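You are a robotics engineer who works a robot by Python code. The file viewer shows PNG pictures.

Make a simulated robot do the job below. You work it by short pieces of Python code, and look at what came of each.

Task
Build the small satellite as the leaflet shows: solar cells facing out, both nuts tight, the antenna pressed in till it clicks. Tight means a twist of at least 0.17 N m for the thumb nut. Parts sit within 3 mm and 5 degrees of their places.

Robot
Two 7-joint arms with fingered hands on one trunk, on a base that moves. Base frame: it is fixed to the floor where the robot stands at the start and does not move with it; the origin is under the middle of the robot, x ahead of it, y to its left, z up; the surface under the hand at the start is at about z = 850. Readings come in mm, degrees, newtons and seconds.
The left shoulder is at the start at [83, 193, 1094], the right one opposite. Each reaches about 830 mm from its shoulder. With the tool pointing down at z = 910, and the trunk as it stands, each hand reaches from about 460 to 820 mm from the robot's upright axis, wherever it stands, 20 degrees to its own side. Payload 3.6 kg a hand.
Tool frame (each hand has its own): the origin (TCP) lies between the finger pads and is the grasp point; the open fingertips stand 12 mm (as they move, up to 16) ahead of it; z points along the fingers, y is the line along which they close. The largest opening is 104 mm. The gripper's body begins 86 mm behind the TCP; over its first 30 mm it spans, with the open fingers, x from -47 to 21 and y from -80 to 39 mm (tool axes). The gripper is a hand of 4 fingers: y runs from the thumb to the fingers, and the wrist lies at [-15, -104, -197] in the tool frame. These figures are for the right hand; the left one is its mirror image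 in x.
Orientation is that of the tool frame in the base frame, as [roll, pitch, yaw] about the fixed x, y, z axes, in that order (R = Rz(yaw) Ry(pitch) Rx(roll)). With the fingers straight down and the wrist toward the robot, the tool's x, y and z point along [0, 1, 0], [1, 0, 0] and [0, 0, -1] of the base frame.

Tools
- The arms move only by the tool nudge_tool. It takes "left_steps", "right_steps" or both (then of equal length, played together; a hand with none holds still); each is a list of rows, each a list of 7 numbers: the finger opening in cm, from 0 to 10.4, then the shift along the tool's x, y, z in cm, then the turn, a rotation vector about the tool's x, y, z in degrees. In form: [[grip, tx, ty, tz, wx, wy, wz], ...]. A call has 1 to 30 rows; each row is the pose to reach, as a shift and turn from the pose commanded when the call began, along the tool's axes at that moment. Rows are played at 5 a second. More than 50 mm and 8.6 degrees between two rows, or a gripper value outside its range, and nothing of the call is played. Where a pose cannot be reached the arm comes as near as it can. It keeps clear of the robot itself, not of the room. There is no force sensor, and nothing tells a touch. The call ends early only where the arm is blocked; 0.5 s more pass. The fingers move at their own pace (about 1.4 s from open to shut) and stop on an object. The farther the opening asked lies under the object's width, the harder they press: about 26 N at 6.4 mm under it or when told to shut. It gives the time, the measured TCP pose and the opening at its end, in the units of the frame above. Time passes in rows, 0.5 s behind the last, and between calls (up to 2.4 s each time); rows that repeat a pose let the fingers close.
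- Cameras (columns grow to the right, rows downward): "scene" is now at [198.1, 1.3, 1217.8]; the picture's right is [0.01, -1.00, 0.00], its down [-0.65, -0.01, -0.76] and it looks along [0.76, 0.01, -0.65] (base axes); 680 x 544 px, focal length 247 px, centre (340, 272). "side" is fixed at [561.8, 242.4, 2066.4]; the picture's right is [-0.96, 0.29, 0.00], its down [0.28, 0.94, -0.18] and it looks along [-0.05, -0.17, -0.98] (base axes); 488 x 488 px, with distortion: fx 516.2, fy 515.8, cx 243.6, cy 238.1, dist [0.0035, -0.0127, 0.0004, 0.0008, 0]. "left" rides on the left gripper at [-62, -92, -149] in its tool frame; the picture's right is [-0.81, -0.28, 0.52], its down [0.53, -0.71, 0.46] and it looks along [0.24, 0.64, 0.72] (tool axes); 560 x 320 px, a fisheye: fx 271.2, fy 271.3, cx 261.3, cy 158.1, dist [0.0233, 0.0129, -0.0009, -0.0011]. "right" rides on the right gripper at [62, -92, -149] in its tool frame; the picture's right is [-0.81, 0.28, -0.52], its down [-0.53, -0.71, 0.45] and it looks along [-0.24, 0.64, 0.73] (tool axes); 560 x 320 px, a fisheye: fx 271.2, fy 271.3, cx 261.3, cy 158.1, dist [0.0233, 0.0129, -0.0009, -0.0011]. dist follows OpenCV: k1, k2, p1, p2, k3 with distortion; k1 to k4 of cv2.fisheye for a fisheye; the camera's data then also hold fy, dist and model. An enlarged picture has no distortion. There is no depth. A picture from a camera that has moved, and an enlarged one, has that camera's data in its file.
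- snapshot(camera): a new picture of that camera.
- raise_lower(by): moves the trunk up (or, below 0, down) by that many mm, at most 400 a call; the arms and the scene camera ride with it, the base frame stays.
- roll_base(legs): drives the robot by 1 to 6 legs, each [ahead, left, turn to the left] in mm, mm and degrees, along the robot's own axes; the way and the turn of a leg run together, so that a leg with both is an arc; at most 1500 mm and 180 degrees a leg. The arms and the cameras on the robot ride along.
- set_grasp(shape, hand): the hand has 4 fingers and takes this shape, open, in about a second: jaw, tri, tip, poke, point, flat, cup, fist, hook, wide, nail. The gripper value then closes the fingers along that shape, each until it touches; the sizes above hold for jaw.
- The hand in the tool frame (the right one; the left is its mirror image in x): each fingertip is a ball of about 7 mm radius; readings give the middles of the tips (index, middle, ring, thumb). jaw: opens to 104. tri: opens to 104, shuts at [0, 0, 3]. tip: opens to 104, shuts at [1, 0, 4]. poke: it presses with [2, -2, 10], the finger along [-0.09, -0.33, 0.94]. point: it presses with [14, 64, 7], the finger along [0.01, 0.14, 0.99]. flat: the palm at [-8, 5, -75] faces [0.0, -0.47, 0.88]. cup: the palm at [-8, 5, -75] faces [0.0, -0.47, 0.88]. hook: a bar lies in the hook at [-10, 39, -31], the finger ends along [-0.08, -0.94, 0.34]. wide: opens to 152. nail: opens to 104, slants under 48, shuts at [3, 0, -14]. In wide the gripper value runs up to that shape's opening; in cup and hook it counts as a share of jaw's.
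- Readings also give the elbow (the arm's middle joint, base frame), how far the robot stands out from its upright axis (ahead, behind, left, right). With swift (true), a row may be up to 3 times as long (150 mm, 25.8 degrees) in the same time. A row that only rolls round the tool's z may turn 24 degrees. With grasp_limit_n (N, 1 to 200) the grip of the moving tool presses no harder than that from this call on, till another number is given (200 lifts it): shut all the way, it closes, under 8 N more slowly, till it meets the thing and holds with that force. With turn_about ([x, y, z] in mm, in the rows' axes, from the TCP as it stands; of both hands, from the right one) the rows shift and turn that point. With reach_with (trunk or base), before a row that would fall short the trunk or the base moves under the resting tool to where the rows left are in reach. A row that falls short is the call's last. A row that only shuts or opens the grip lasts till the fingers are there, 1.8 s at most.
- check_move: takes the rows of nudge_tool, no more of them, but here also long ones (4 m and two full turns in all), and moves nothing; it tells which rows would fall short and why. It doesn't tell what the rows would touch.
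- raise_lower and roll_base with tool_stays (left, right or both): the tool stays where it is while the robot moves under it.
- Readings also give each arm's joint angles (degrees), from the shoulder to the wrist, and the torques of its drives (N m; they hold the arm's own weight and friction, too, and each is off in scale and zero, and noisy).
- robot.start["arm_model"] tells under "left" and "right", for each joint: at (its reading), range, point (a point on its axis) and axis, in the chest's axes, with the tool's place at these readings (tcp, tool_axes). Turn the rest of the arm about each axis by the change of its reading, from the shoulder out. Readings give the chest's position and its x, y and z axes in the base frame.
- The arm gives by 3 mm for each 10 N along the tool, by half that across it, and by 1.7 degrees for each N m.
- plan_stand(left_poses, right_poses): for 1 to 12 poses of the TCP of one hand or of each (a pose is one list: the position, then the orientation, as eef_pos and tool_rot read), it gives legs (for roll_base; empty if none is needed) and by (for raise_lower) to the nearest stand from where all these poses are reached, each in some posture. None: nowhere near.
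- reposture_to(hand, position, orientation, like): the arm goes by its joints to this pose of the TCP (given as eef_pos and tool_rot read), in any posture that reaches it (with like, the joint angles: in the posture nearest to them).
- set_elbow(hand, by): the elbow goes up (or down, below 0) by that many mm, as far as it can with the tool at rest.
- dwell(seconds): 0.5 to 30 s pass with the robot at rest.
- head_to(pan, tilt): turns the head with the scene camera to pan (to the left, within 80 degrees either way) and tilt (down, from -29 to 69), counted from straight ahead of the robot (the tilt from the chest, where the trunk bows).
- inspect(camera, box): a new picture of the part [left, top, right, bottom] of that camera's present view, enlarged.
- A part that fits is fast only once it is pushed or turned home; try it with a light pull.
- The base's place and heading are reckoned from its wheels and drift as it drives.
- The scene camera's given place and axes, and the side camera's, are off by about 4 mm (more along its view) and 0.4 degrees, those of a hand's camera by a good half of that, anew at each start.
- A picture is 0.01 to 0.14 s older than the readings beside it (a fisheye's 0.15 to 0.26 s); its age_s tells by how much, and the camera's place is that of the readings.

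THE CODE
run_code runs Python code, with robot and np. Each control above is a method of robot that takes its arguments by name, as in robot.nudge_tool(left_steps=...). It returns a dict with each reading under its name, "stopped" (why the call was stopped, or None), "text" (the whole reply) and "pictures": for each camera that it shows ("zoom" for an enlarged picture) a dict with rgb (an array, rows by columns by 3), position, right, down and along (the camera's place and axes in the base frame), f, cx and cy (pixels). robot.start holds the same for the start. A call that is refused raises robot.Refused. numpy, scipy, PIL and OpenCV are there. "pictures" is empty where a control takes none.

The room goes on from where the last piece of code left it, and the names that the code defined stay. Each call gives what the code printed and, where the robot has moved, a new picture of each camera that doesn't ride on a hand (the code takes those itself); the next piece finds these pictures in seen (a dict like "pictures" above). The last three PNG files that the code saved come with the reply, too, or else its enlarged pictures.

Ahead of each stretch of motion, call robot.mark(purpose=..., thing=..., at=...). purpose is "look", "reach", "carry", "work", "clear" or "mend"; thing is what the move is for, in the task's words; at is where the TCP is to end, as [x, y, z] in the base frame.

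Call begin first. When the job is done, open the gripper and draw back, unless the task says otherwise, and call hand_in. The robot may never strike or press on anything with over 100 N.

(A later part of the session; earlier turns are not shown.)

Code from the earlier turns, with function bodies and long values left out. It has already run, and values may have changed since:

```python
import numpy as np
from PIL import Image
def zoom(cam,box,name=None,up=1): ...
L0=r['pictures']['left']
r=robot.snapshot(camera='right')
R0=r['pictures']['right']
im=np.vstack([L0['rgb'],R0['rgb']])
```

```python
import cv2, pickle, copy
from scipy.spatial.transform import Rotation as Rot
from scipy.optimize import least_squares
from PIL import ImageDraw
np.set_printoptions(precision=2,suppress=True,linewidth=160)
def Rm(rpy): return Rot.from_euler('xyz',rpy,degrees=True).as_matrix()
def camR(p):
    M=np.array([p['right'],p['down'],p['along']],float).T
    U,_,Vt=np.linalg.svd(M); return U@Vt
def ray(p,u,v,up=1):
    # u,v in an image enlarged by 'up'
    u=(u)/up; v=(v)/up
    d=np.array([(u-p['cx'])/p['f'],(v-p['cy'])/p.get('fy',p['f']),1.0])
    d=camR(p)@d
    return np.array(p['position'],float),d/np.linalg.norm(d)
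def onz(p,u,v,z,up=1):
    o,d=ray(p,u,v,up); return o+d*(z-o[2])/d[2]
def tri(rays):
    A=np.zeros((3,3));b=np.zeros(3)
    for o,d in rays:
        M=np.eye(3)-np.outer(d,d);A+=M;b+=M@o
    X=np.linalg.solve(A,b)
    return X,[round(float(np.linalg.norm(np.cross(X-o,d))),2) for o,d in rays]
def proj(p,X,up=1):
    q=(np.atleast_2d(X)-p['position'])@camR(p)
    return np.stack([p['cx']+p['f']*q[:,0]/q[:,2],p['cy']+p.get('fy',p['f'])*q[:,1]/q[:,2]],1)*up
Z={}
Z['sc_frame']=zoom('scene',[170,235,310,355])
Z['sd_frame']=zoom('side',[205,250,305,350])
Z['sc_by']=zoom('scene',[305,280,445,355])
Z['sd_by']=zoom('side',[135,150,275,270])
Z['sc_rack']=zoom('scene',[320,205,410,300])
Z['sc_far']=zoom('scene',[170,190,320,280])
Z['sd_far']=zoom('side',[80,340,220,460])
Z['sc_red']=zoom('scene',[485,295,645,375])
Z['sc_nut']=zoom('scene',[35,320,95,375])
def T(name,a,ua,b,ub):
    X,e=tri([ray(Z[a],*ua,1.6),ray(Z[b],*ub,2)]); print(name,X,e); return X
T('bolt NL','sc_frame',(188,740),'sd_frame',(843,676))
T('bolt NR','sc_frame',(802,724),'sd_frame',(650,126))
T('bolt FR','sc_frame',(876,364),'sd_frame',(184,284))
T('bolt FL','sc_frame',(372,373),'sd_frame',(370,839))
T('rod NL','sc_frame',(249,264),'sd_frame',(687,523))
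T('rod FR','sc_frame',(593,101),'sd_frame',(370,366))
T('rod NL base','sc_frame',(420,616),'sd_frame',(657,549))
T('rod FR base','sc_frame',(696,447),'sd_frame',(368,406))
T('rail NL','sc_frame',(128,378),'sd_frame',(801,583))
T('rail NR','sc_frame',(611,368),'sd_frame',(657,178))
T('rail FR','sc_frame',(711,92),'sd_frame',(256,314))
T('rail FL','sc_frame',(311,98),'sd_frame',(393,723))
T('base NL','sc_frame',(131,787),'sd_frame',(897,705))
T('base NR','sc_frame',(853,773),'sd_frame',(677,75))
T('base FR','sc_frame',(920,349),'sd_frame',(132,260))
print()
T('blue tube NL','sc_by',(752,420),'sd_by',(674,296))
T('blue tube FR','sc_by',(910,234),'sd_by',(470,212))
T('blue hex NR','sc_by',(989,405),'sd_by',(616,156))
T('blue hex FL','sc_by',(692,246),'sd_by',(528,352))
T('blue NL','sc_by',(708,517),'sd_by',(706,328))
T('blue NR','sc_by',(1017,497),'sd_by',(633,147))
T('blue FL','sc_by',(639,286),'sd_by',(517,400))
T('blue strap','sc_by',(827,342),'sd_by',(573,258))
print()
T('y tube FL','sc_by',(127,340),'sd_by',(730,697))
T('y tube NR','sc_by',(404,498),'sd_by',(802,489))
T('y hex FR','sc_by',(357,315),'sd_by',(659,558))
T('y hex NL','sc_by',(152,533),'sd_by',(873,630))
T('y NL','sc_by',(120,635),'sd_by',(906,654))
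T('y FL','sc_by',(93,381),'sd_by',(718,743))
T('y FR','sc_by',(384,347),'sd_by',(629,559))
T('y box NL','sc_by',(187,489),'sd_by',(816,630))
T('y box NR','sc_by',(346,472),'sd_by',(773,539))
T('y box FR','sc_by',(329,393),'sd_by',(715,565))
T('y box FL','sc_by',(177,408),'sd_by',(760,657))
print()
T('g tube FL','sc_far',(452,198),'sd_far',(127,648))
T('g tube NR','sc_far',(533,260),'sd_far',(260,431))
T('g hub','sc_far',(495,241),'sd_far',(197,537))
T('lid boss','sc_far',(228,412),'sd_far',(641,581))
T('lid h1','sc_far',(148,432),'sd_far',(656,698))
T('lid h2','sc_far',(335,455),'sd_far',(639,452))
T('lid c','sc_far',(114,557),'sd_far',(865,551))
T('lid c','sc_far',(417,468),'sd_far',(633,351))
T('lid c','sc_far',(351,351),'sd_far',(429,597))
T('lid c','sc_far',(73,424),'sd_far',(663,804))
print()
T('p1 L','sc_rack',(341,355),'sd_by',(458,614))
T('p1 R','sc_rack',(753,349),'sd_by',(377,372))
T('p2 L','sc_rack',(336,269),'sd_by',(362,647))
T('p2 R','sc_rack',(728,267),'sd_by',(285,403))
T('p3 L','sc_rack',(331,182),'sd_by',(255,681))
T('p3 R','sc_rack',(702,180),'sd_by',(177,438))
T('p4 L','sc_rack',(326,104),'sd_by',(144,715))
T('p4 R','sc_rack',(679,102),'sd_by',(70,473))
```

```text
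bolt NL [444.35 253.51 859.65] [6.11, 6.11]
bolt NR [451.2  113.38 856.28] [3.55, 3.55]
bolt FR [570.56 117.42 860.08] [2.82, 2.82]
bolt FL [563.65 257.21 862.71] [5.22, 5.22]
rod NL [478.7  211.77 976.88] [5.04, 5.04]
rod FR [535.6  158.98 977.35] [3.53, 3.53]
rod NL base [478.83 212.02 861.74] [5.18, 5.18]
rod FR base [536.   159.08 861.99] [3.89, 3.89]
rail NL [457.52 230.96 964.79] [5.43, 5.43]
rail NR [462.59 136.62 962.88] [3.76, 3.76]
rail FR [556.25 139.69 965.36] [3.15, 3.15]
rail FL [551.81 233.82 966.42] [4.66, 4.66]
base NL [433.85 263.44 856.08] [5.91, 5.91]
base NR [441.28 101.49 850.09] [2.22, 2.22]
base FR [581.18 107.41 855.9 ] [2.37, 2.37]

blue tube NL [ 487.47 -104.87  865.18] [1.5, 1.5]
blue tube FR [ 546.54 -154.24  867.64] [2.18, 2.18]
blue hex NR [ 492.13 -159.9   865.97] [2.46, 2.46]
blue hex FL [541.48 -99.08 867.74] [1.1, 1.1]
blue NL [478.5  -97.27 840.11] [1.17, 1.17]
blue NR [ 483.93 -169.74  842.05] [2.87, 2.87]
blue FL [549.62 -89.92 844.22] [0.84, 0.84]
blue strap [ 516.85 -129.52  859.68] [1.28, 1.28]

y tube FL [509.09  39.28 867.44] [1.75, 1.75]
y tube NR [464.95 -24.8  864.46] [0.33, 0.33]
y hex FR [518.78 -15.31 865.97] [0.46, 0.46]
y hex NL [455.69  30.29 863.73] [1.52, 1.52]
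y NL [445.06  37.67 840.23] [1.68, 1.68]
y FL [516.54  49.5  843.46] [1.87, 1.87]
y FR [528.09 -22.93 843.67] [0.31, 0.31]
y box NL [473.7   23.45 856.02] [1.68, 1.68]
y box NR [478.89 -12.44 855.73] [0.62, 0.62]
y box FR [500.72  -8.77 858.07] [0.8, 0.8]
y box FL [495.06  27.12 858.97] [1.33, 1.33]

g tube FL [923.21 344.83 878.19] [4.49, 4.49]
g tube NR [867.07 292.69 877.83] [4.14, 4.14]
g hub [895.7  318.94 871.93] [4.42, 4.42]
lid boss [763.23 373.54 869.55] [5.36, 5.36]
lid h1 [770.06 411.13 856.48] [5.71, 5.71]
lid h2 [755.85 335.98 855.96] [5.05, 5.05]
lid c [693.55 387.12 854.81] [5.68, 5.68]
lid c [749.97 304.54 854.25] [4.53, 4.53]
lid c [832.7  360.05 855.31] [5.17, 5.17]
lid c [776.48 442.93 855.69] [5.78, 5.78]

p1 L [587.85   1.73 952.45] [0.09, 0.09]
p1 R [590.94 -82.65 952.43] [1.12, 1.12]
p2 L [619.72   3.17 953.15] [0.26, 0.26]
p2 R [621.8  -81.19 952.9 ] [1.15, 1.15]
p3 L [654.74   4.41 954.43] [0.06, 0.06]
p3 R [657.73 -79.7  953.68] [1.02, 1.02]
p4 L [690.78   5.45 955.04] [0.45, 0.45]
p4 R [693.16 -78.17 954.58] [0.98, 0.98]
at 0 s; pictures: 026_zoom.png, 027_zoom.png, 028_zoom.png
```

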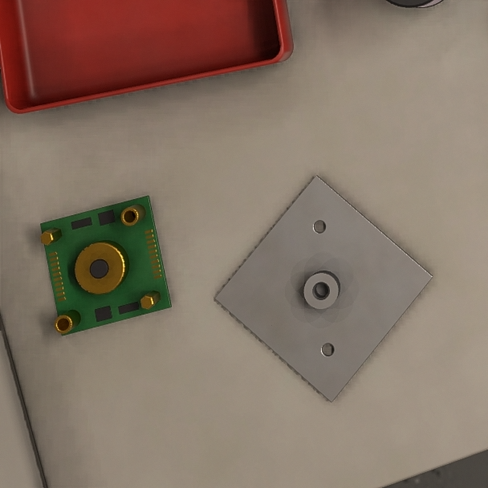

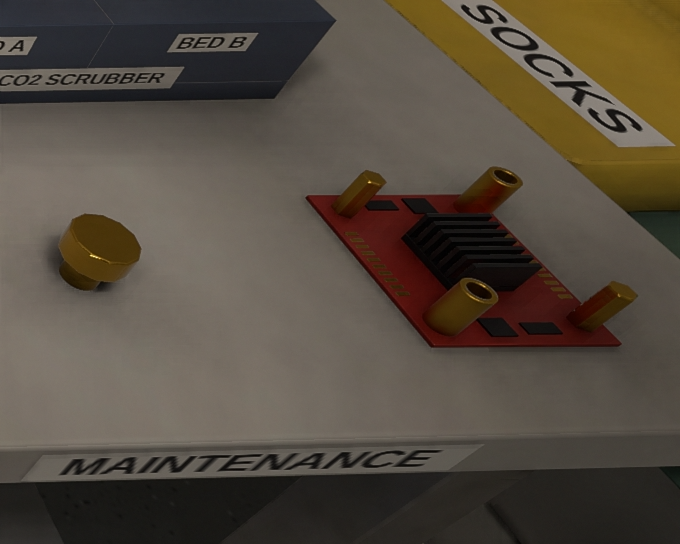

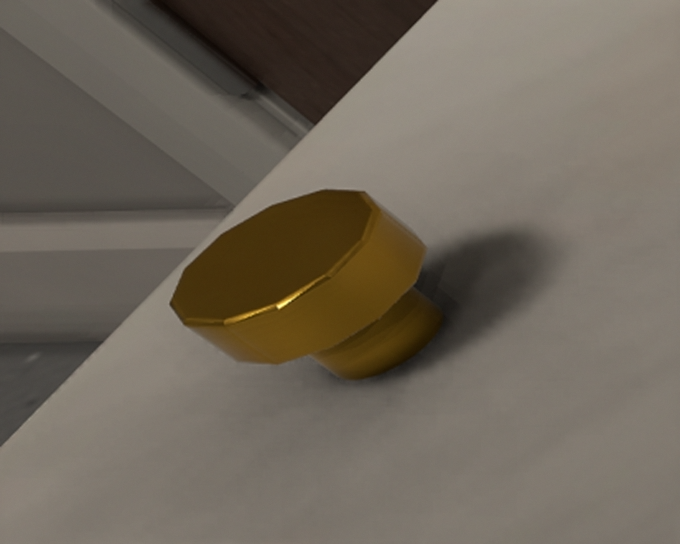

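```python
Z['l_frame']=zoom('left',[305,85,455,240],'a.png',2)
Z['l_by']=zoom('left',[385,0,545,160],'b.png',2)
Z['r_by']=zoom('right',[20,190,190,320],'c.png',2)
for k in ['l_frame','l_by','r_by']: print({kk:(v if kk!='rgb' else v.shape) for kk,v in Z[k].items()})
```

```text
{'position': array([ 310.6,  224. , 1254.1]), 'right': array([-0.28, -0.81, -0.52]), 'down': array([-0.71,  0.53, -0.46]), 'along': array([ 0.64,  0.24, -0.72]), 'f': 781.7, 'cx': -127.3, 'cy': 263.2, 'age_s': 0.189, 'rgb': (560, 560, 3)}
{'position': array([ 310.6,  224. , 1254.1]), 'right': array([-0.28, -0.81, -0.52]), 'down': array([-0.71,  0.53, -0.46]), 'along': array([ 0.64,  0.24, -0.72]), 'f': 259.8, 'cx': 2.6, 'cy': 557.0, 'age_s': 0.189, 'rgb': (560, 560, 3)}
{'position': array([ 472.2,  -81.6, 1282.2]), 'right': array([ 0.27, -0.81,  0.52]), 'down': array([-0.71, -0.53, -0.46]), 'along': array([ 0.65, -0.24, -0.72]), 'f': 498.6, 'cx': 694.4, 'cy': 16.9, 'age_s': 0.239, 'rgb': (560, 560, 3)}
at 0 s; pictures: a.png, b.png, c.png
```

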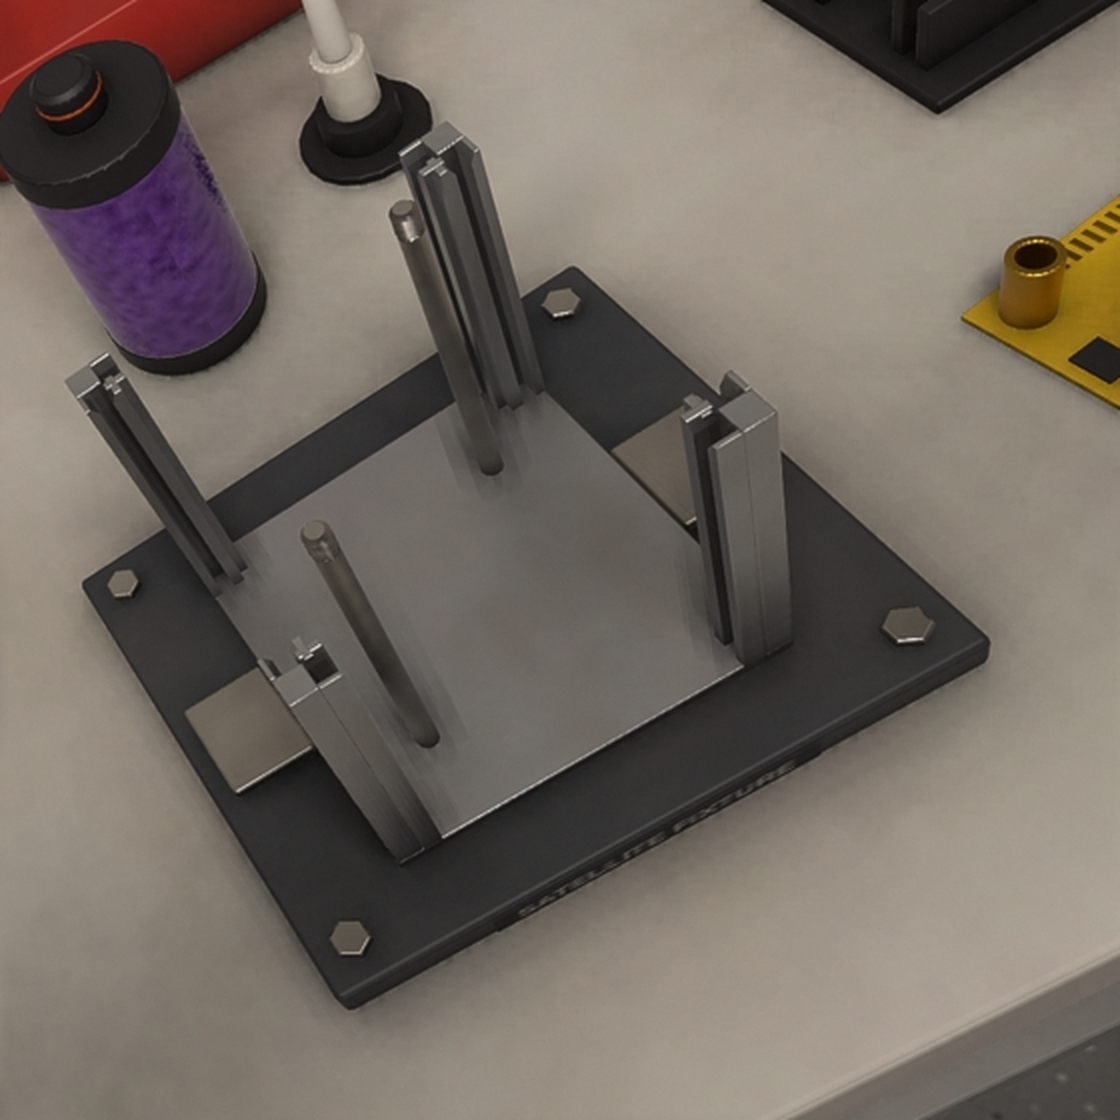

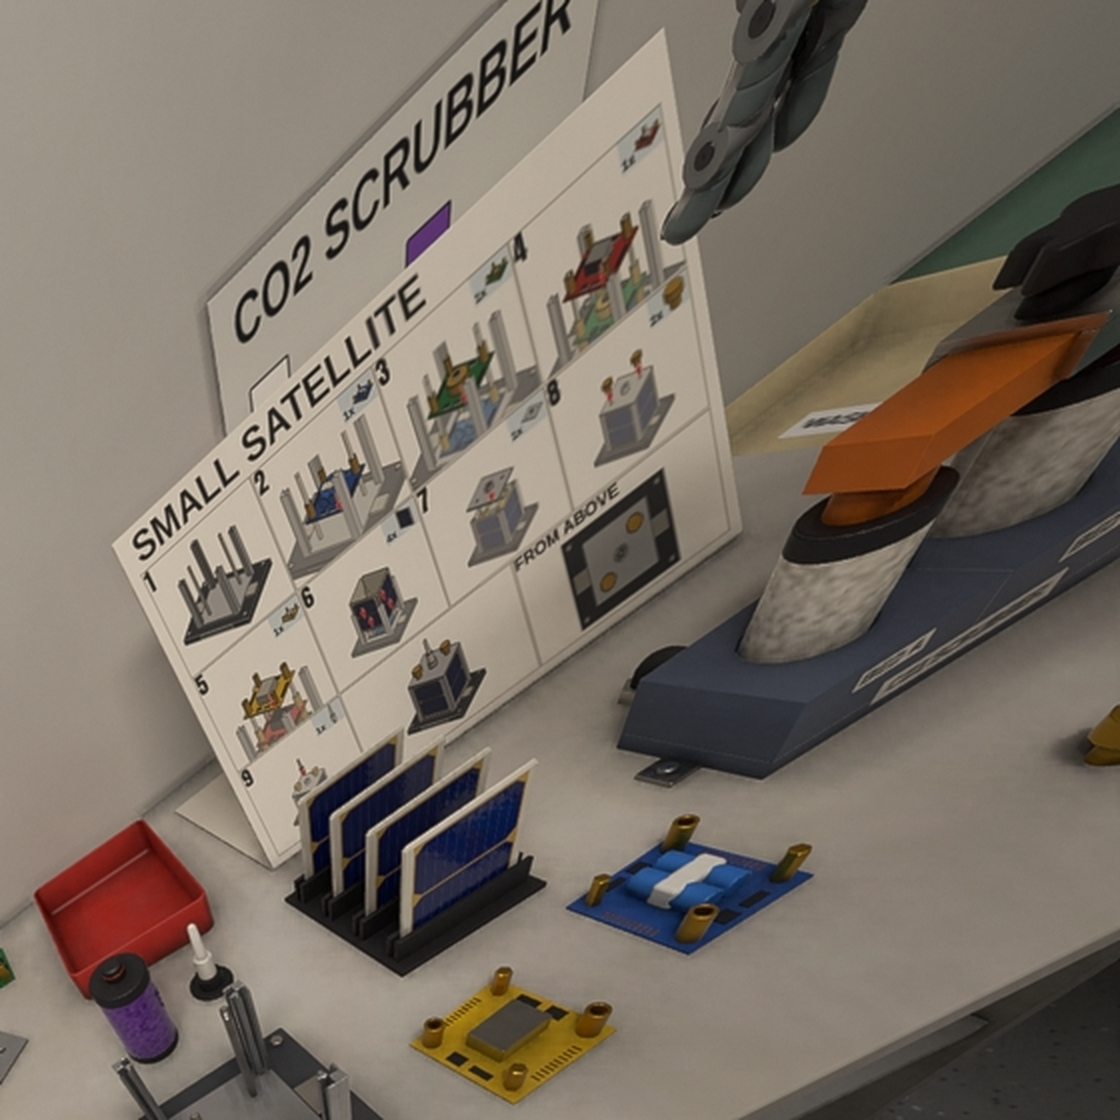

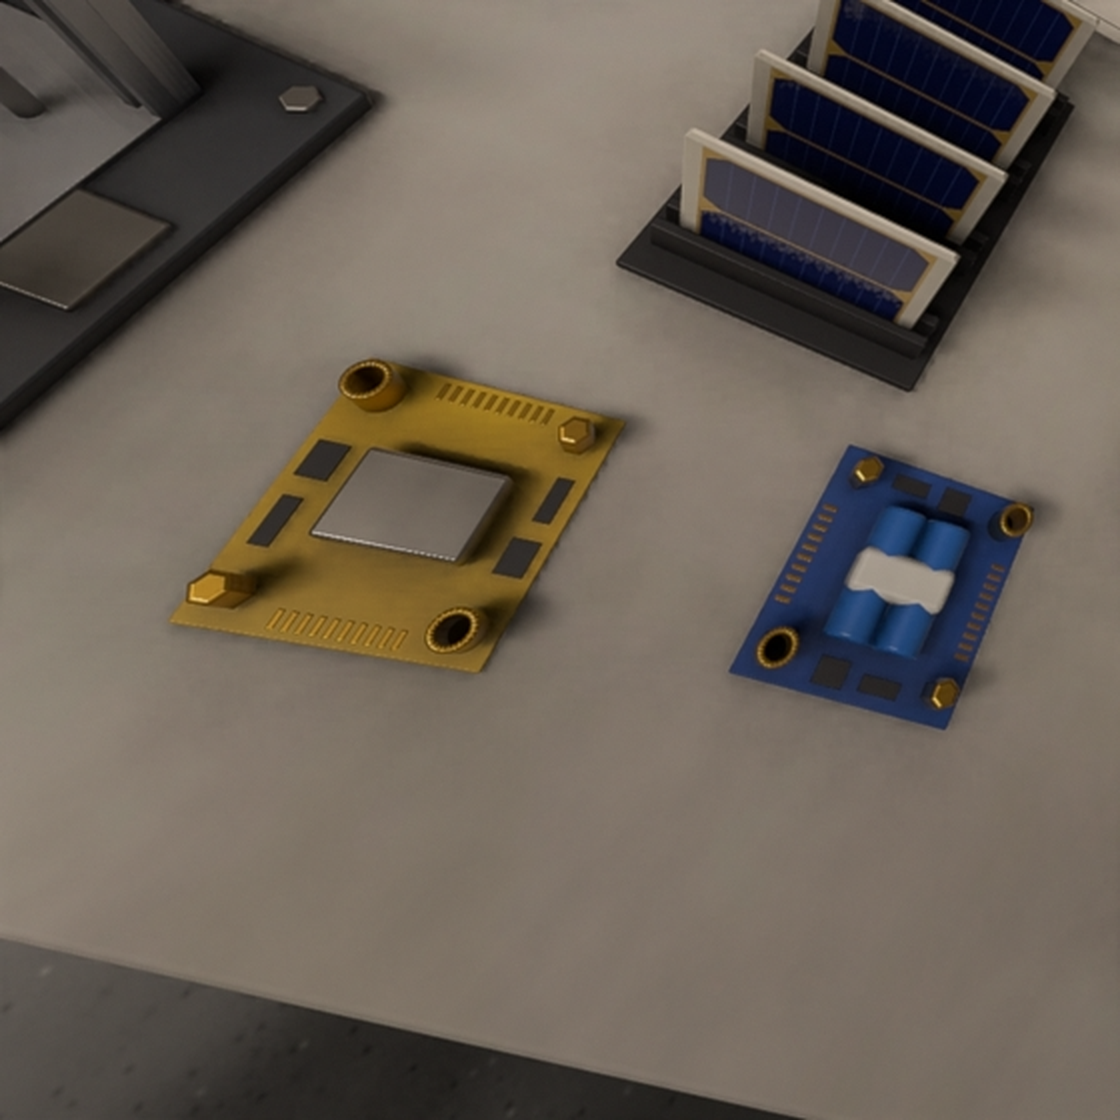

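```python
Z['r_far']=zoom('right',[0,0,110,110],'a.png',2)
Z['l_far']=zoom('left',[225,60,295,150],'b.png',2)
Z['l_y']=zoom('left',[435,45,540,155],'c.png',2)
```

```text
at 0 s; pictures: a.png, b.png, c.png
```

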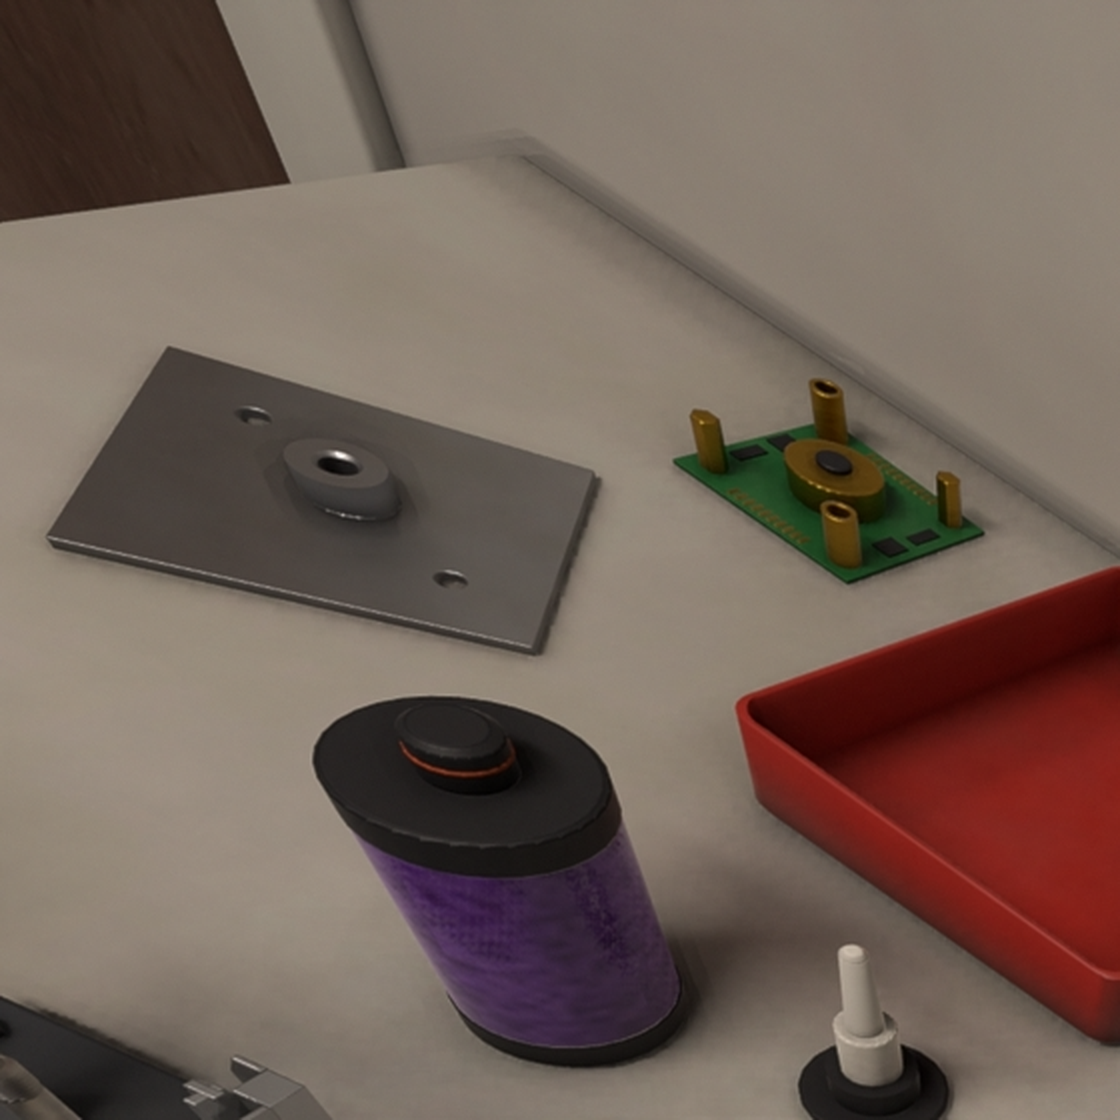

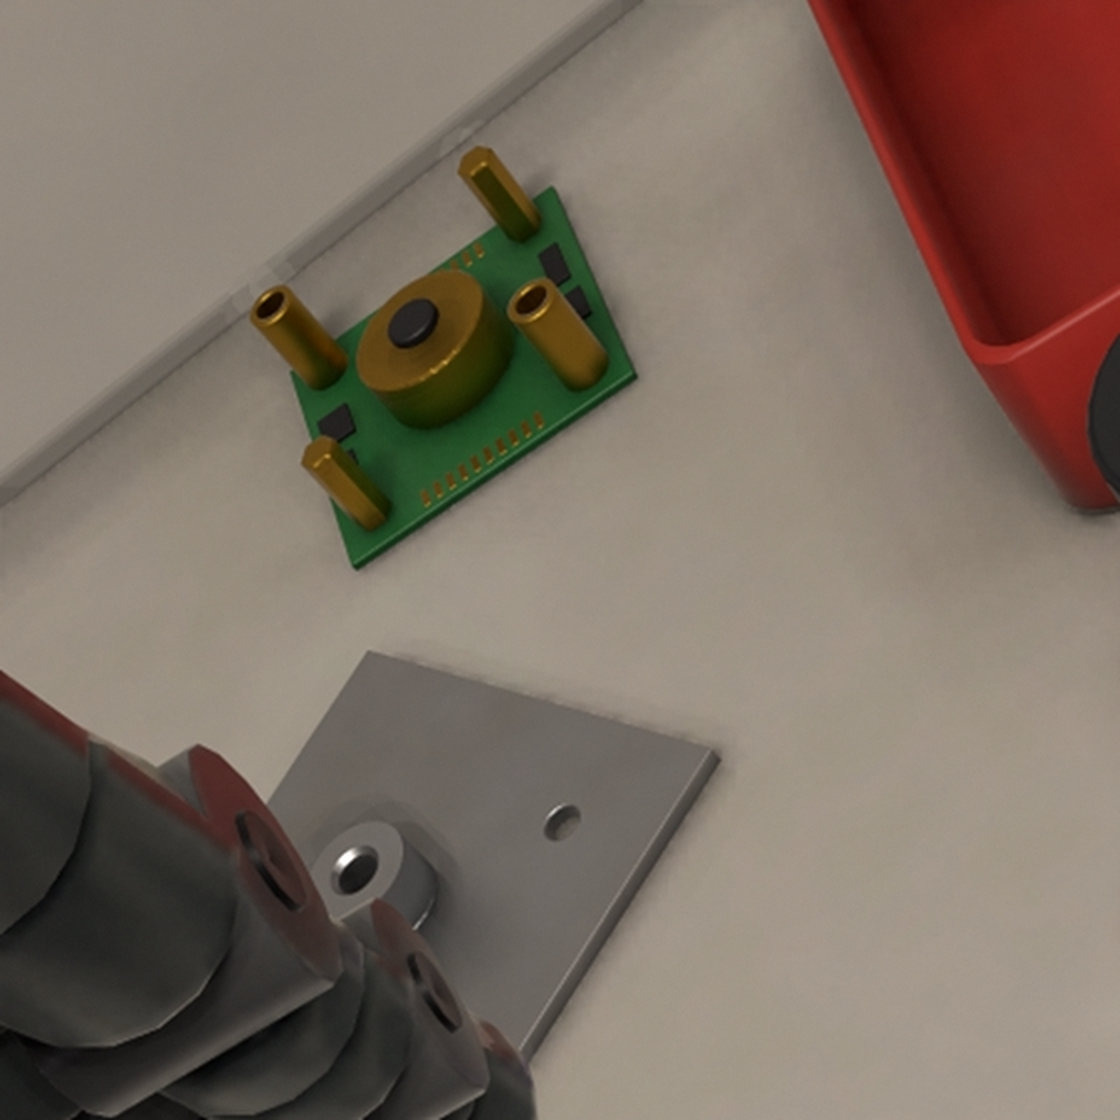

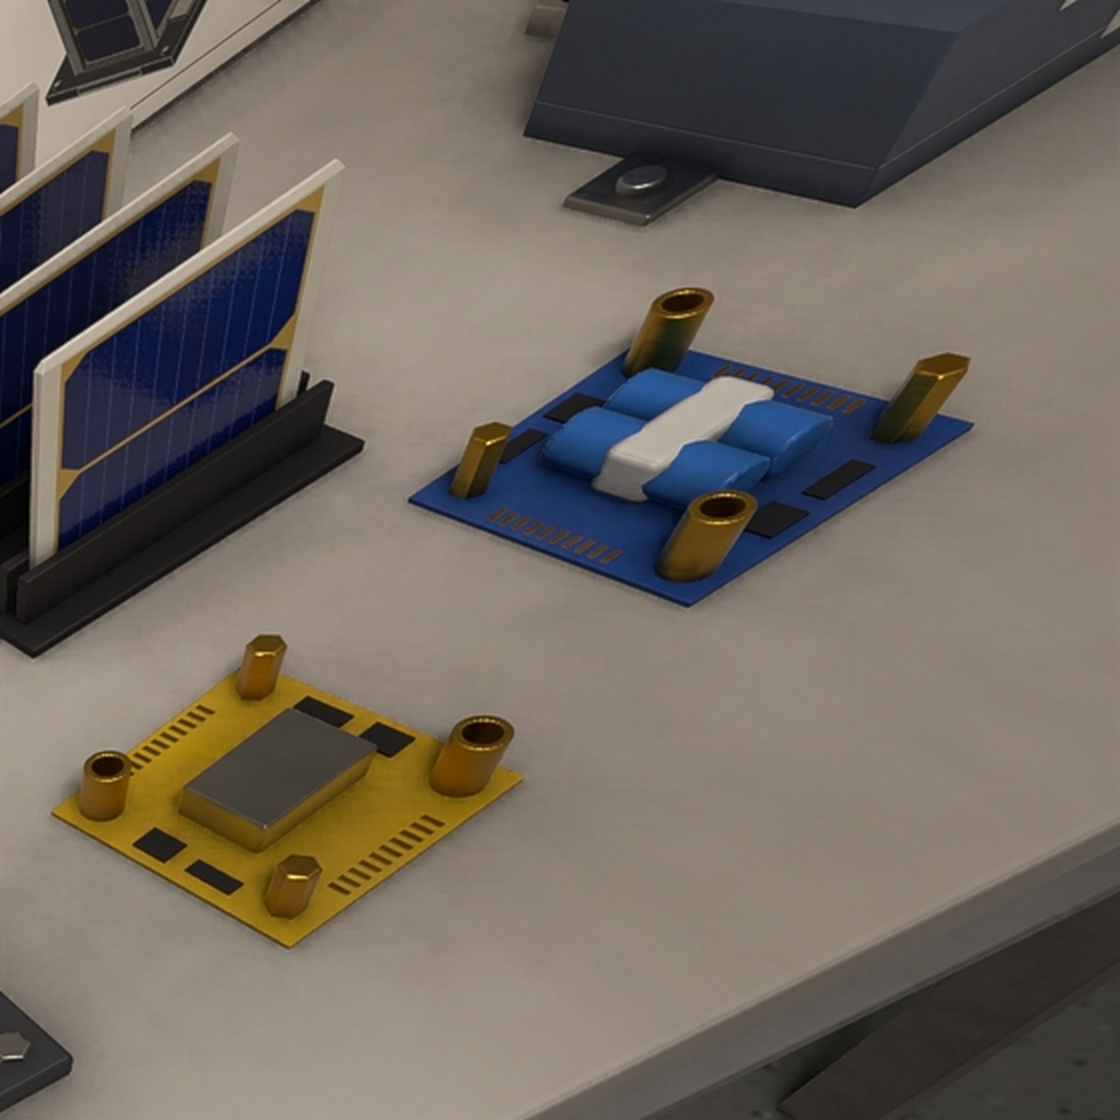

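```python
CAMN={'sc':'scene','sd':'side','l':'left','r':'right'}
UP={}
for k in Z:
    Z[k]['cam']=CAMN[k.split('_')[0]]; UP[k]=1.6 if k.startswith('sc') else 2
OBS={}
def ob(name,**kw):
    OBS.setdefault(name,{}).update(kw)
ob('boltNL',sc_frame=(188,740),sd_frame=(843,676),l_frame=(349,937))
ob('boltNR',sc_frame=(802,724),sd_frame=(650,126),l_frame=(908,624))
ob('boltFR',sc_frame=(876,364),sd_frame=(184,284),l_frame=(561,302),r_by=(299,97))
ob('boltFL',sc_frame=(372,373),sd_frame=(370,839),l_frame=(122,582))
ob('rodNL',sc_frame=(249,264),sd_frame=(687,523),l_frame=(315,531))
ob('rodFR',sc_frame=(593,101),sd_frame=(370,366),l_frame=(402,208))
ob('railNL',sc_frame=(128,378),sd_frame=(801,583),l_frame=(296,685))
ob('railNR',sc_frame=(611,368),sd_frame=(657,178),l_frame=(749,410))
ob('railFR',sc_frame=(711,92),sd_frame=(256,314),l_frame=(443,135))
ob('railFL',sc_frame=(311,98),sd_frame=(393,723),l_frame=(82,381))
ob('bT1',sc_by=(752,420),sd_by=(674,296),r_by=(777,647),l_y=(723,506))
ob('bT2',sc_by=(910,234),sd_by=(470,212),r_by=(1016,520),l_y=(684,301))
ob('bH1',sc_by=(989,405),sd_by=(616,156),r_by=(943,694),l_y=(944,363))
ob('bH2',sc_by=(692,246),sd_by=(528,352),r_by=(868,468),l_y=(490,431))
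ob('bNL',sc_by=(708,517),sd_by=(706,328),r_by=(730,671),l_y=(690,603))
ob('bNR',sc_by=(1017,497),sd_by=(633,147),r_by=(946,729),l_y=(973,424))
ob('bFL',sc_by=(639,286),sd_by=(517,400),r_by=(850,445),l_y=(409,499))
ob('yT1',sc_by=(127,340),sd_by=(730,697),r_by=(366,380),l_y=(106,766),l_frame=(1036,255))
ob('yT2',sc_by=(404,498),sd_by=(802,489),r_by=(452,630),l_y=(484,733))
ob('yH1',sc_by=(357,315),sd_by=(659,558),r_by=(574,432),l_y=(266,646))
ob('yH2',sc_by=(152,533),sd_by=(873,630),r_by=(207,588),l_y=(299,868))
ob('yNL',sc_by=(120,635),sd_by=(906,654),r_by=(171,622),l_y=(290,945))
ob('yFL',sc_by=(93,381),sd_by=(718,743),l_y=(52,813),l_frame=(962,316))
ob('yFR',sc_by=(384,347),sd_by=(629,559),r_by=(624,420))
ob('yNR',sc_by=(447,593),r_by=(481,671),l_y=(523,777))
ob('yb1',sc_by=(187,489),sd_by=(816,630),r_by=(310,534),l_y=(265,827))
ob('yb2',sc_by=(346,472),sd_by=(773,539),r_by=(456,561),l_y=(377,746))
ob('yb3',sc_by=(329,393),sd_by=(715,565),r_by=(507,475),l_y=(291,708))
ob('yb4',sc_by=(177,408),sd_by=(760,657),r_by=(372,448),l_y=(181,788))
ob('gT1',sc_far=(452,198),sd_far=(127,648),r_far=(825,386),l_far=(270,304))
ob('gT2',sc_far=(533,260),sd_far=(260,431),r_far=(838,510),l_far=(531,300))
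ob('gH1',sc_far=(401,257),sd_far=(295,603),r_far=(703,415),l_far=(319,451))
ob('gH2',sc_far=(579,201),sd_far=(94,475),r_far=(947,476),l_far=(476,159))
ob('gHub',sc_far=(495,241),sd_far=(197,537),r_far=(834,460),l_far=(410,321))
ob('gNL',sc_far=(388,318),sd_far=(343,613),r_far=(673,461),l_far=(355,566))
ob('gNR',sd_far=(298,391),r_far=(847,578),l_far=(636,373))
ob('gFR',sc_far=(616,240),sd_far=(80,446),r_far=(984,531),l_far=(553,185))
ob('lidB',sc_far=(228,412),sd_far=(641,581),r_far=(337,461),l_far=(355,870))
ob('lidH1',sc_far=(148,432),sd_far=(656,698),r_far=(253,415))
ob('lidH2',sc_far=(335,455),sd_far=(639,452),r_far=(450,578),l_far=(562,821))
ob('lidC1',sc_far=(114,557),sd_far=(865,551),r_far=(48,538))
ob('lidC2',sc_far=(417,468),sd_far=(633,351),r_far=(535,647),l_far=(714,751))
ob('lidC3',sc_far=(351,351),sd_far=(429,597),r_far=(595,471),l_far=(369,651))
ob('lidC4',sc_far=(73,424),sd_far=(663,804),r_far=(168,346))
ob('p1L',sc_rack=(341,355),sd_by=(458,614),r_by=(692,132),l_y=(42,366))
ob('p1R',sc_rack=(753,349),sd_by=(377,372),r_by=(956,254),l_y=(337,162))
ob('p2L',sc_rack=(336,269),sd_by=(362,647),r_by=(763,53))
ob('p2R',sc_rack=(728,267),sd_by=(285,403),r_by=(1003,173),l_y=(232,135))
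ob('p3L',sc_rack=(331,182),sd_by=(255,681))
ob('p3R',sc_rack=(702,180),sd_by=(177,438),r_by=(1053,92))
ob('p4L',sc_rack=(326,104),sd_by=(144,715))
ob('p4R',sc_rack=(679,102),sd_by=(70,473))
ob('antTip',sc_far=(861,411),r_far=(851,951))
CORR={c:np.zeros(6) for c in CAMN.values()}
def fix(p,corr=None):
    c=CORR[p['cam']] if corr is None else corr
    R=camR(p); q=dict(p)
    q['position']=np.array(p['position'])+R@c[:3]
    R2=R@Rot.from_rotvec(np.radians(c[3:])).as_matrix()
    q['right'],q['down'],q['along']=R2.T
    return q
LEVEL=[['boltNL','boltNR','boltFR','boltFL'],['rodNL','rodFR'],['railNL','railNR','railFR','railFL'],
 ['bT1','bT2','bH1','bH2','yT1','yT2','yH1','yH2','gT1','gT2','gH1','gH2'],['bNL','bNR','bFL','yNL','yFL','yFR','yNR','gNL','gNR','gFR'],['lidC1','lidC2','lidC3','lidC4','lidH1','lidH2']]
def bundle():
    names=list(OBS); cams=list(CORR)
    X0=[tri([ray(fix(Z[k]),*uv,UP[k]) for k,uv in OBS[n].items()])[0] for n in names]
    def res(x,detail=False):
        C={c:x[6*i:6*i+6] for i,c in enumerate(cams)}
        P=dict(zip(names,x[24:].reshape(-1,3)))
        F={k:fix(Z[k],C[Z[k]['cam']]) for k in UP}
        r=[];det=[]
        for n in names:
            for k,uv in OBS[n].items():
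                e=(proj(F[k],P[n],UP[k])[0]-uv); r+=list(e/1.2); det.append((n,k,e))
        for c in cams:
            s=(np.array([4,4,6,.4,.4,.4]) if c in('scene','side') else np.array([2.3,2.3,3,.23,.23,.23]))
            r+=list(C[c]/s)
        for g in LEVEL:
            z=np.array([P[n][2] for n in g]); r+=list((z-z.mean())/0.2)
        return (det,C,P) if detail else np.array(r)
    s=least_squares(res,np.r_[np.concatenate([CORR[c] for c in cams]),np.ravel(X0)],loss='soft_l1')
    det,C,P=res(s.x,True)
    return det,C,P,s
det,C,P,s=bundle()
for c in C: print(c,C[c])
for n in P: print(n,P[n])
print([(n,k,e) for n,k,e in det if np.linalg.norm(e)>3])
print(np.sqrt(np.mean([e@e for n,k,e in det])))
```

```text
scene [ 0.26  0.59 13.1  -0.11  0.1   0.2 ]
side [-2.68 -1.98 -3.38  0.    0.39 -0.09]
left [ 0.52 -0.33 -0.4   0.05 -0.02 -0.13]
right [-1.71 -0.08 -2.18  0.04 -0.12  0.08]
boltNL [442.43 249.24 862.93]
boltNR [447.28 110.71 863.06]
boltFR [565.67 115.08 862.99]
boltFL [560.78 253.4  863.03]
rodNL [476.09 207.72 975.95]
rodFR [532.09 155.63 976.  ]
railNL [455.44 226.73 964.31]
railNR [458.93 133.18 964.34]
railFR [552.36 136.51 964.36]
railFL [549.16 230.06 964.27]
bT1 [ 482.03 -101.83  872.88]
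bT2 [ 540.51 -150.84  872.83]
bH1 [ 486.86 -155.53  872.87]
bH2 [535.95 -96.79 872.83]
bNL [472.85 -94.07 849.88]
bNR [ 479.12 -165.25  849.87]
bFL [543.86 -87.76 849.84]
yT1 [503.99  38.42 872.85]
yT2 [459.38 -23.71 872.9 ]
yH1 [512.6  -14.73 872.7 ]
yH2 [450.51  29.88 872.79]
yNL [440.68  36.7  849.94]
yFL [511.2   48.46 849.86]
yFR [522.58 -22.12 849.94]
yNR [452.4  -33.82 849.79]
yb1 [467.84  22.88 865.02]
yb2 [473.29 -11.72 864.56]
yb3 [495.36  -8.08 865.03]
yb4 [490.36  26.6  864.68]
gT1 [921.61 341.9  872.86]
gT2 [864.87 290.04 872.85]
gH1 [867.07 344.   872.79]
gH2 [918.74 287.36 872.78]
gHub [893.79 316.19 866.72]
gNL [858.99 353.19 849.83]
gNR [855.72 281.7  849.91]
gFR [927.89 278.48 849.97]
lidB [761.38 370.34 865.3 ]
lidH1 [768.78 408.15 851.78]
lidH2 [753.83 332.9  851.99]
lidC1 [691.83 383.64 851.69]
lidC2 [747.07 300.99 851.53]
lidC3 [830.6  356.49 851.55]
lidC4 [775.11 439.59 851.62]
p1L [582.72   0.66 951.84]
p1R [586.01 -81.96 952.  ]
p2L [614.5    1.64 952.21]
p2R [616.96 -80.74 951.82]
p3L [649.86   3.12 952.54]
p3R [652.94 -79.61 951.77]
p4L [686.19   4.22 952.26]
p4R [688.5  -78.39 951.89]
antTip [666.13 117.44 926.05]
[('yb3', 'r_by', array([0.78, 5.03])), ('lidC2', 'r_far', array([-3.39,  0.62])), ('p2L', 'sd_by', array([-0.54, -3.54])), ('p2L', 'r_by', array([-0.95, -2.92]))]
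1.166182024000709
at 0 s; pictures: none, as the robot has not moved
```

```python
CORR.update(C); PT=P
def zoomc(cam,box,name=None,up=2):
    p=zoom(cam,box,name,up); p['cam']=cam; return fix(p)
def look_at(cam,X,half,name=None,up=2,base=None):
    # enlarge round a 3D point (half = half size in px of the plain picture)
    s=robot.snapshot(camera=cam)['pictures'][cam] if base is None else base
    s=dict(s); s['cam']=cam; f=fix(s)
    q=(np.array(X)-f['position'])@camR(f)
    if s.get('model')=='fisheye':
        uv=cv2.fisheye.projectPoints(q.reshape(1,1,3),np.zeros(3),np.zeros(3),np.array([[s['f'],0,s['cx']],[0,s['fy'],s['cy']],[0,0,1]]),np.array(s['dist']))[0].ravel()
    else: uv=np.array([s['cx']+s['f']*q[0]/q[2],s['cy']+s['f']*q[1]/q[2]])
    H,W=s['rgb'].shape[:2]
    b=[max(0,uv[0]-half),max(0,uv[1]-half),min(W,uv[0]+half),min(H,uv[1]+half)]
    return zoomc(cam,[int(round(v)) for v in b],name,up)
def ortho(p,c,z,half,ppm=10,yaw=0):
    # top view of the plane z round c: picture up = +x(yaw), picture left = +y(yaw)
    n=int(2*half*ppm); a=(np.arange(n)+.5)/ppm-half
    V,U=np.meshgrid(a,a,indexing='ij')
    cy,sy=np.cos(np.radians(yaw)),np.sin(np.radians(yaw))
    X=np.stack([c[0]+(-V)*cy-(-U)*sy,c[1]+(-V)*sy+(-U)*cy,np.full_like(U,z)],-1).reshape(-1,3)
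    uv=proj(p,X).reshape(n,n,2).astype(np.float32)-0.5
    return cv2.remap(p['rgb'],uv[...,0],uv[...,1],cv2.INTER_CUBIC)
def grid(im,ppm,step=5,col=(0,255,0)):
    im=im.copy(); n=im.shape[0]; o=im.copy()
    k=int(n/2/ppm/step)
    for i in range(-k,k+1):
        t=int(round(n/2+i*step*ppm))
        cv2.line(o,(t,0),(t,n),(255,0,0) if i==0 else col,1); cv2.line(o,(0,t),(n,t),(255,0,0) if i==0 else col,1)
    return cv2.addWeighted(im,0.7,o,0.3,0)
def save(im,name): Image.fromarray(np.ascontiguousarray(im)).save(name)
FC=np.array([504.05,181.65]); FY=2.05
def F2(x,y,z=0):
    c,s=np.cos(np.radians(FY)),np.sin(np.radians(FY))
    return np.array([FC[0]+c*x-s*y,FC[1]+s*x+c*y,z])
ims=[]
for cam,h in (('side',12),('left',18),('scene',18)):
    row=[]
    for (x,y) in ((-45,-45),(-45,45),(45,-45)):
        X=F2(x,y,964.3); p=look_at(cam,X,h)
        row.append(grid(ortho(p,X,964.3,12,16,FY),16))
    ims.append(np.hstack(row))
save(np.vstack(ims),'a.png')
p=look_at('left',F2(-45,-45,960),20,'b.png')
```

```text
at 0 s; pictures: a.png, b.png
```

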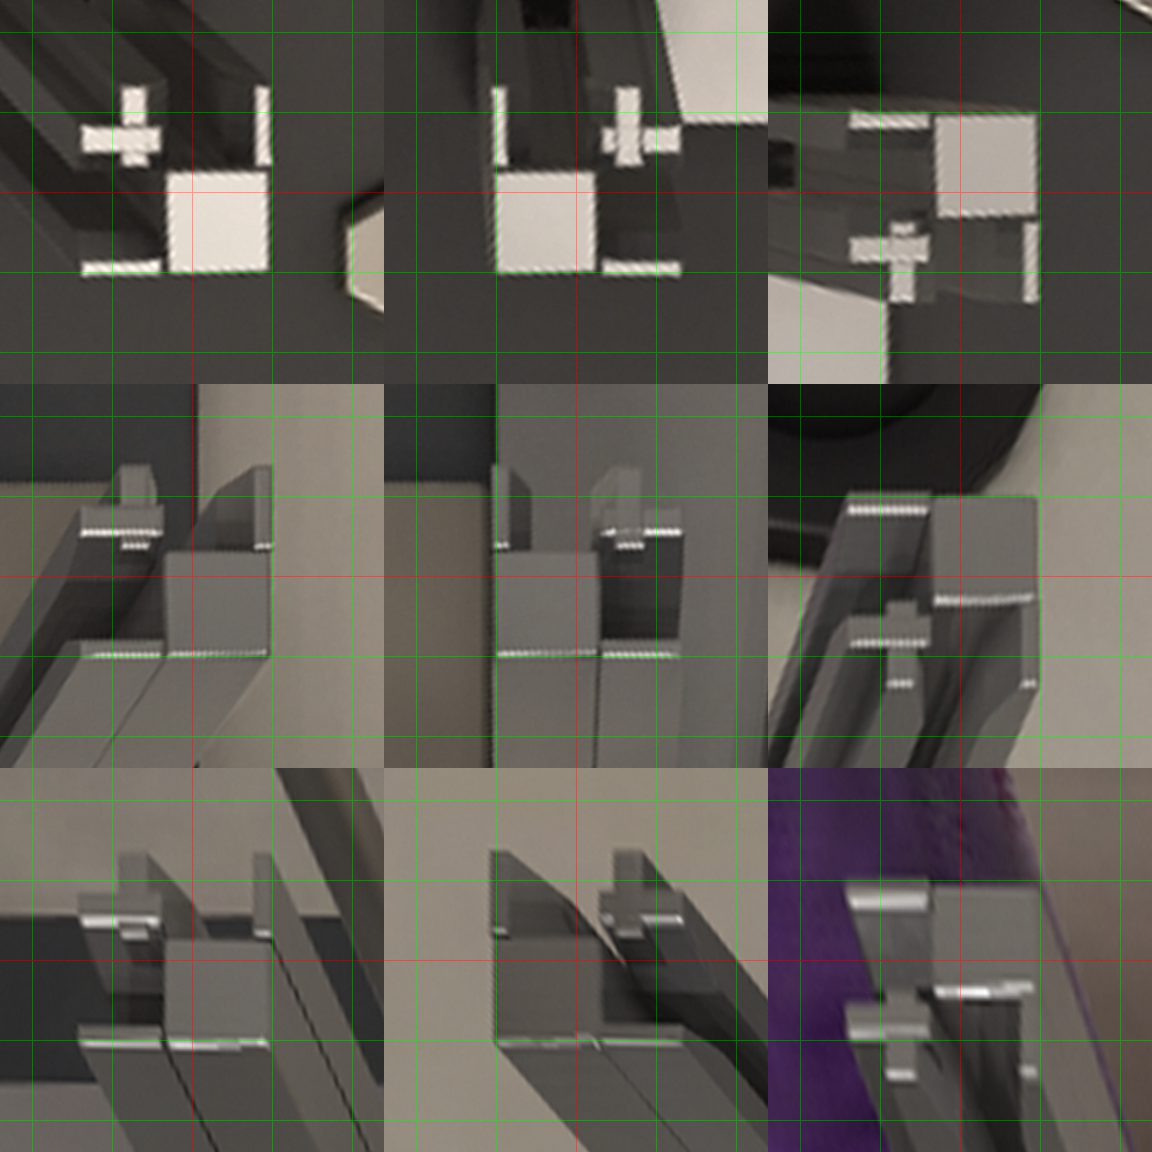

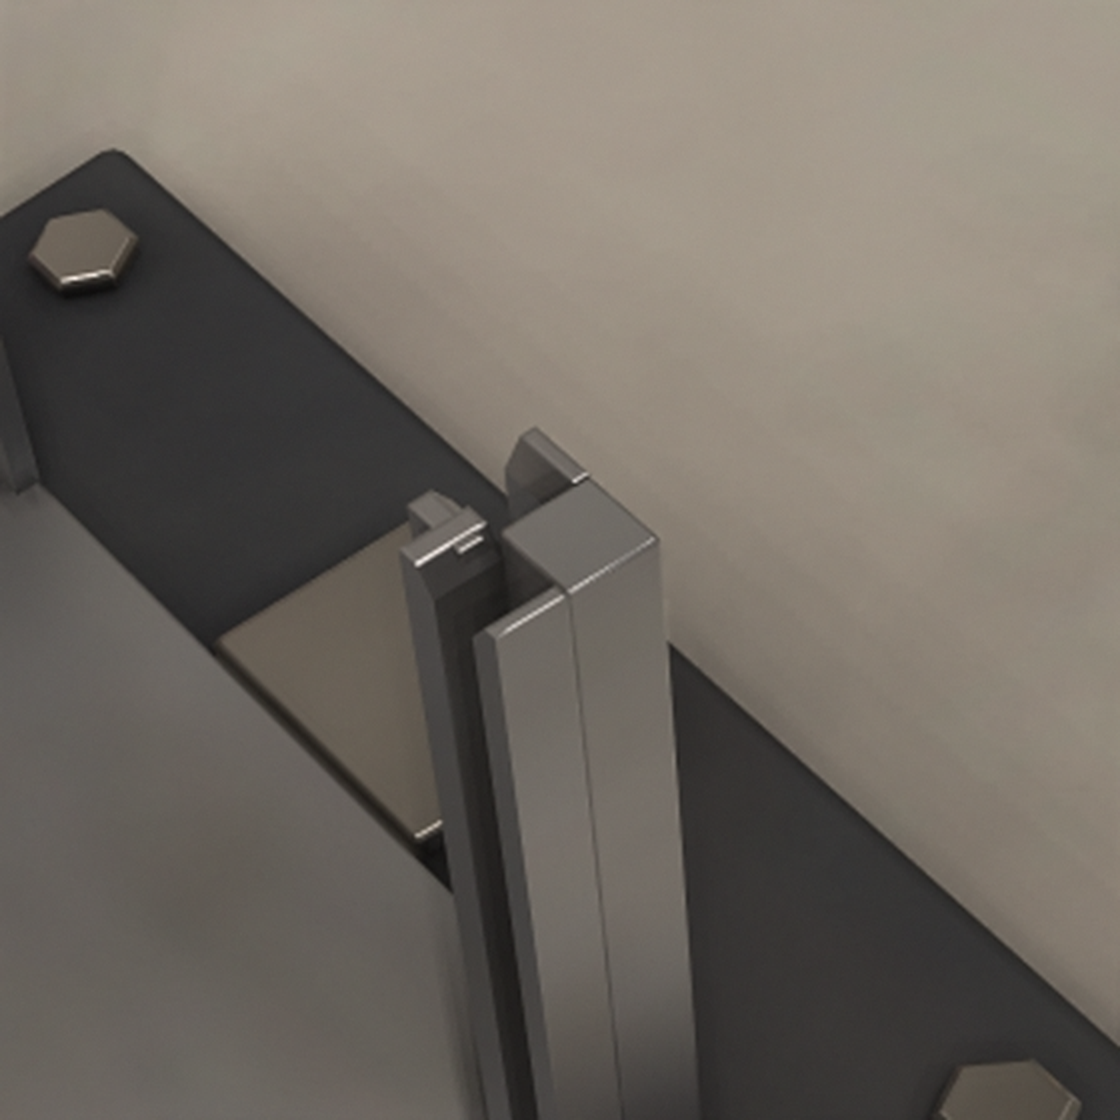

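```python
row1=[];row2=[];row3=[]
for cam,n,h in (('side','rodNL',10),('side','yT1',10),('side','lidH1',10)):
    X=PT[n]; p=look_at(cam,X,h); row1.append(grid(ortho(p,X,X[2],12,16,FY),16))
for cam,n,h in (('side','lidB',10),('side','p1R',10),('side','p1L',10)):
    X=PT[n]; p=look_at(cam,X,h); row2.append(grid(ortho(p,X,X[2],12,16,FY),16))
for cam,n,h in (('left','rodNL',14),('right','yT2',14),('right','p1R',14)):
    X=PT[n]; p=look_at(cam,X,h); row3.append(grid(ortho(p,X,X[2],12,16,FY),16))
save(np.vstack([np.hstack(r) for r in (row1,row2,row3)]),'a.png')
Z['sc_ant']=zoom('scene',[268,225,318,270],'b.png',1.6); Z['sc_ant']['cam']='scene'
Z['sc_red2']=zoom('scene',[552,305,642,365],'c.png',1.6); Z['sc_red2']['cam']='scene'
```

```text
at 0 s; pictures: a.png, b.png, c.png
```

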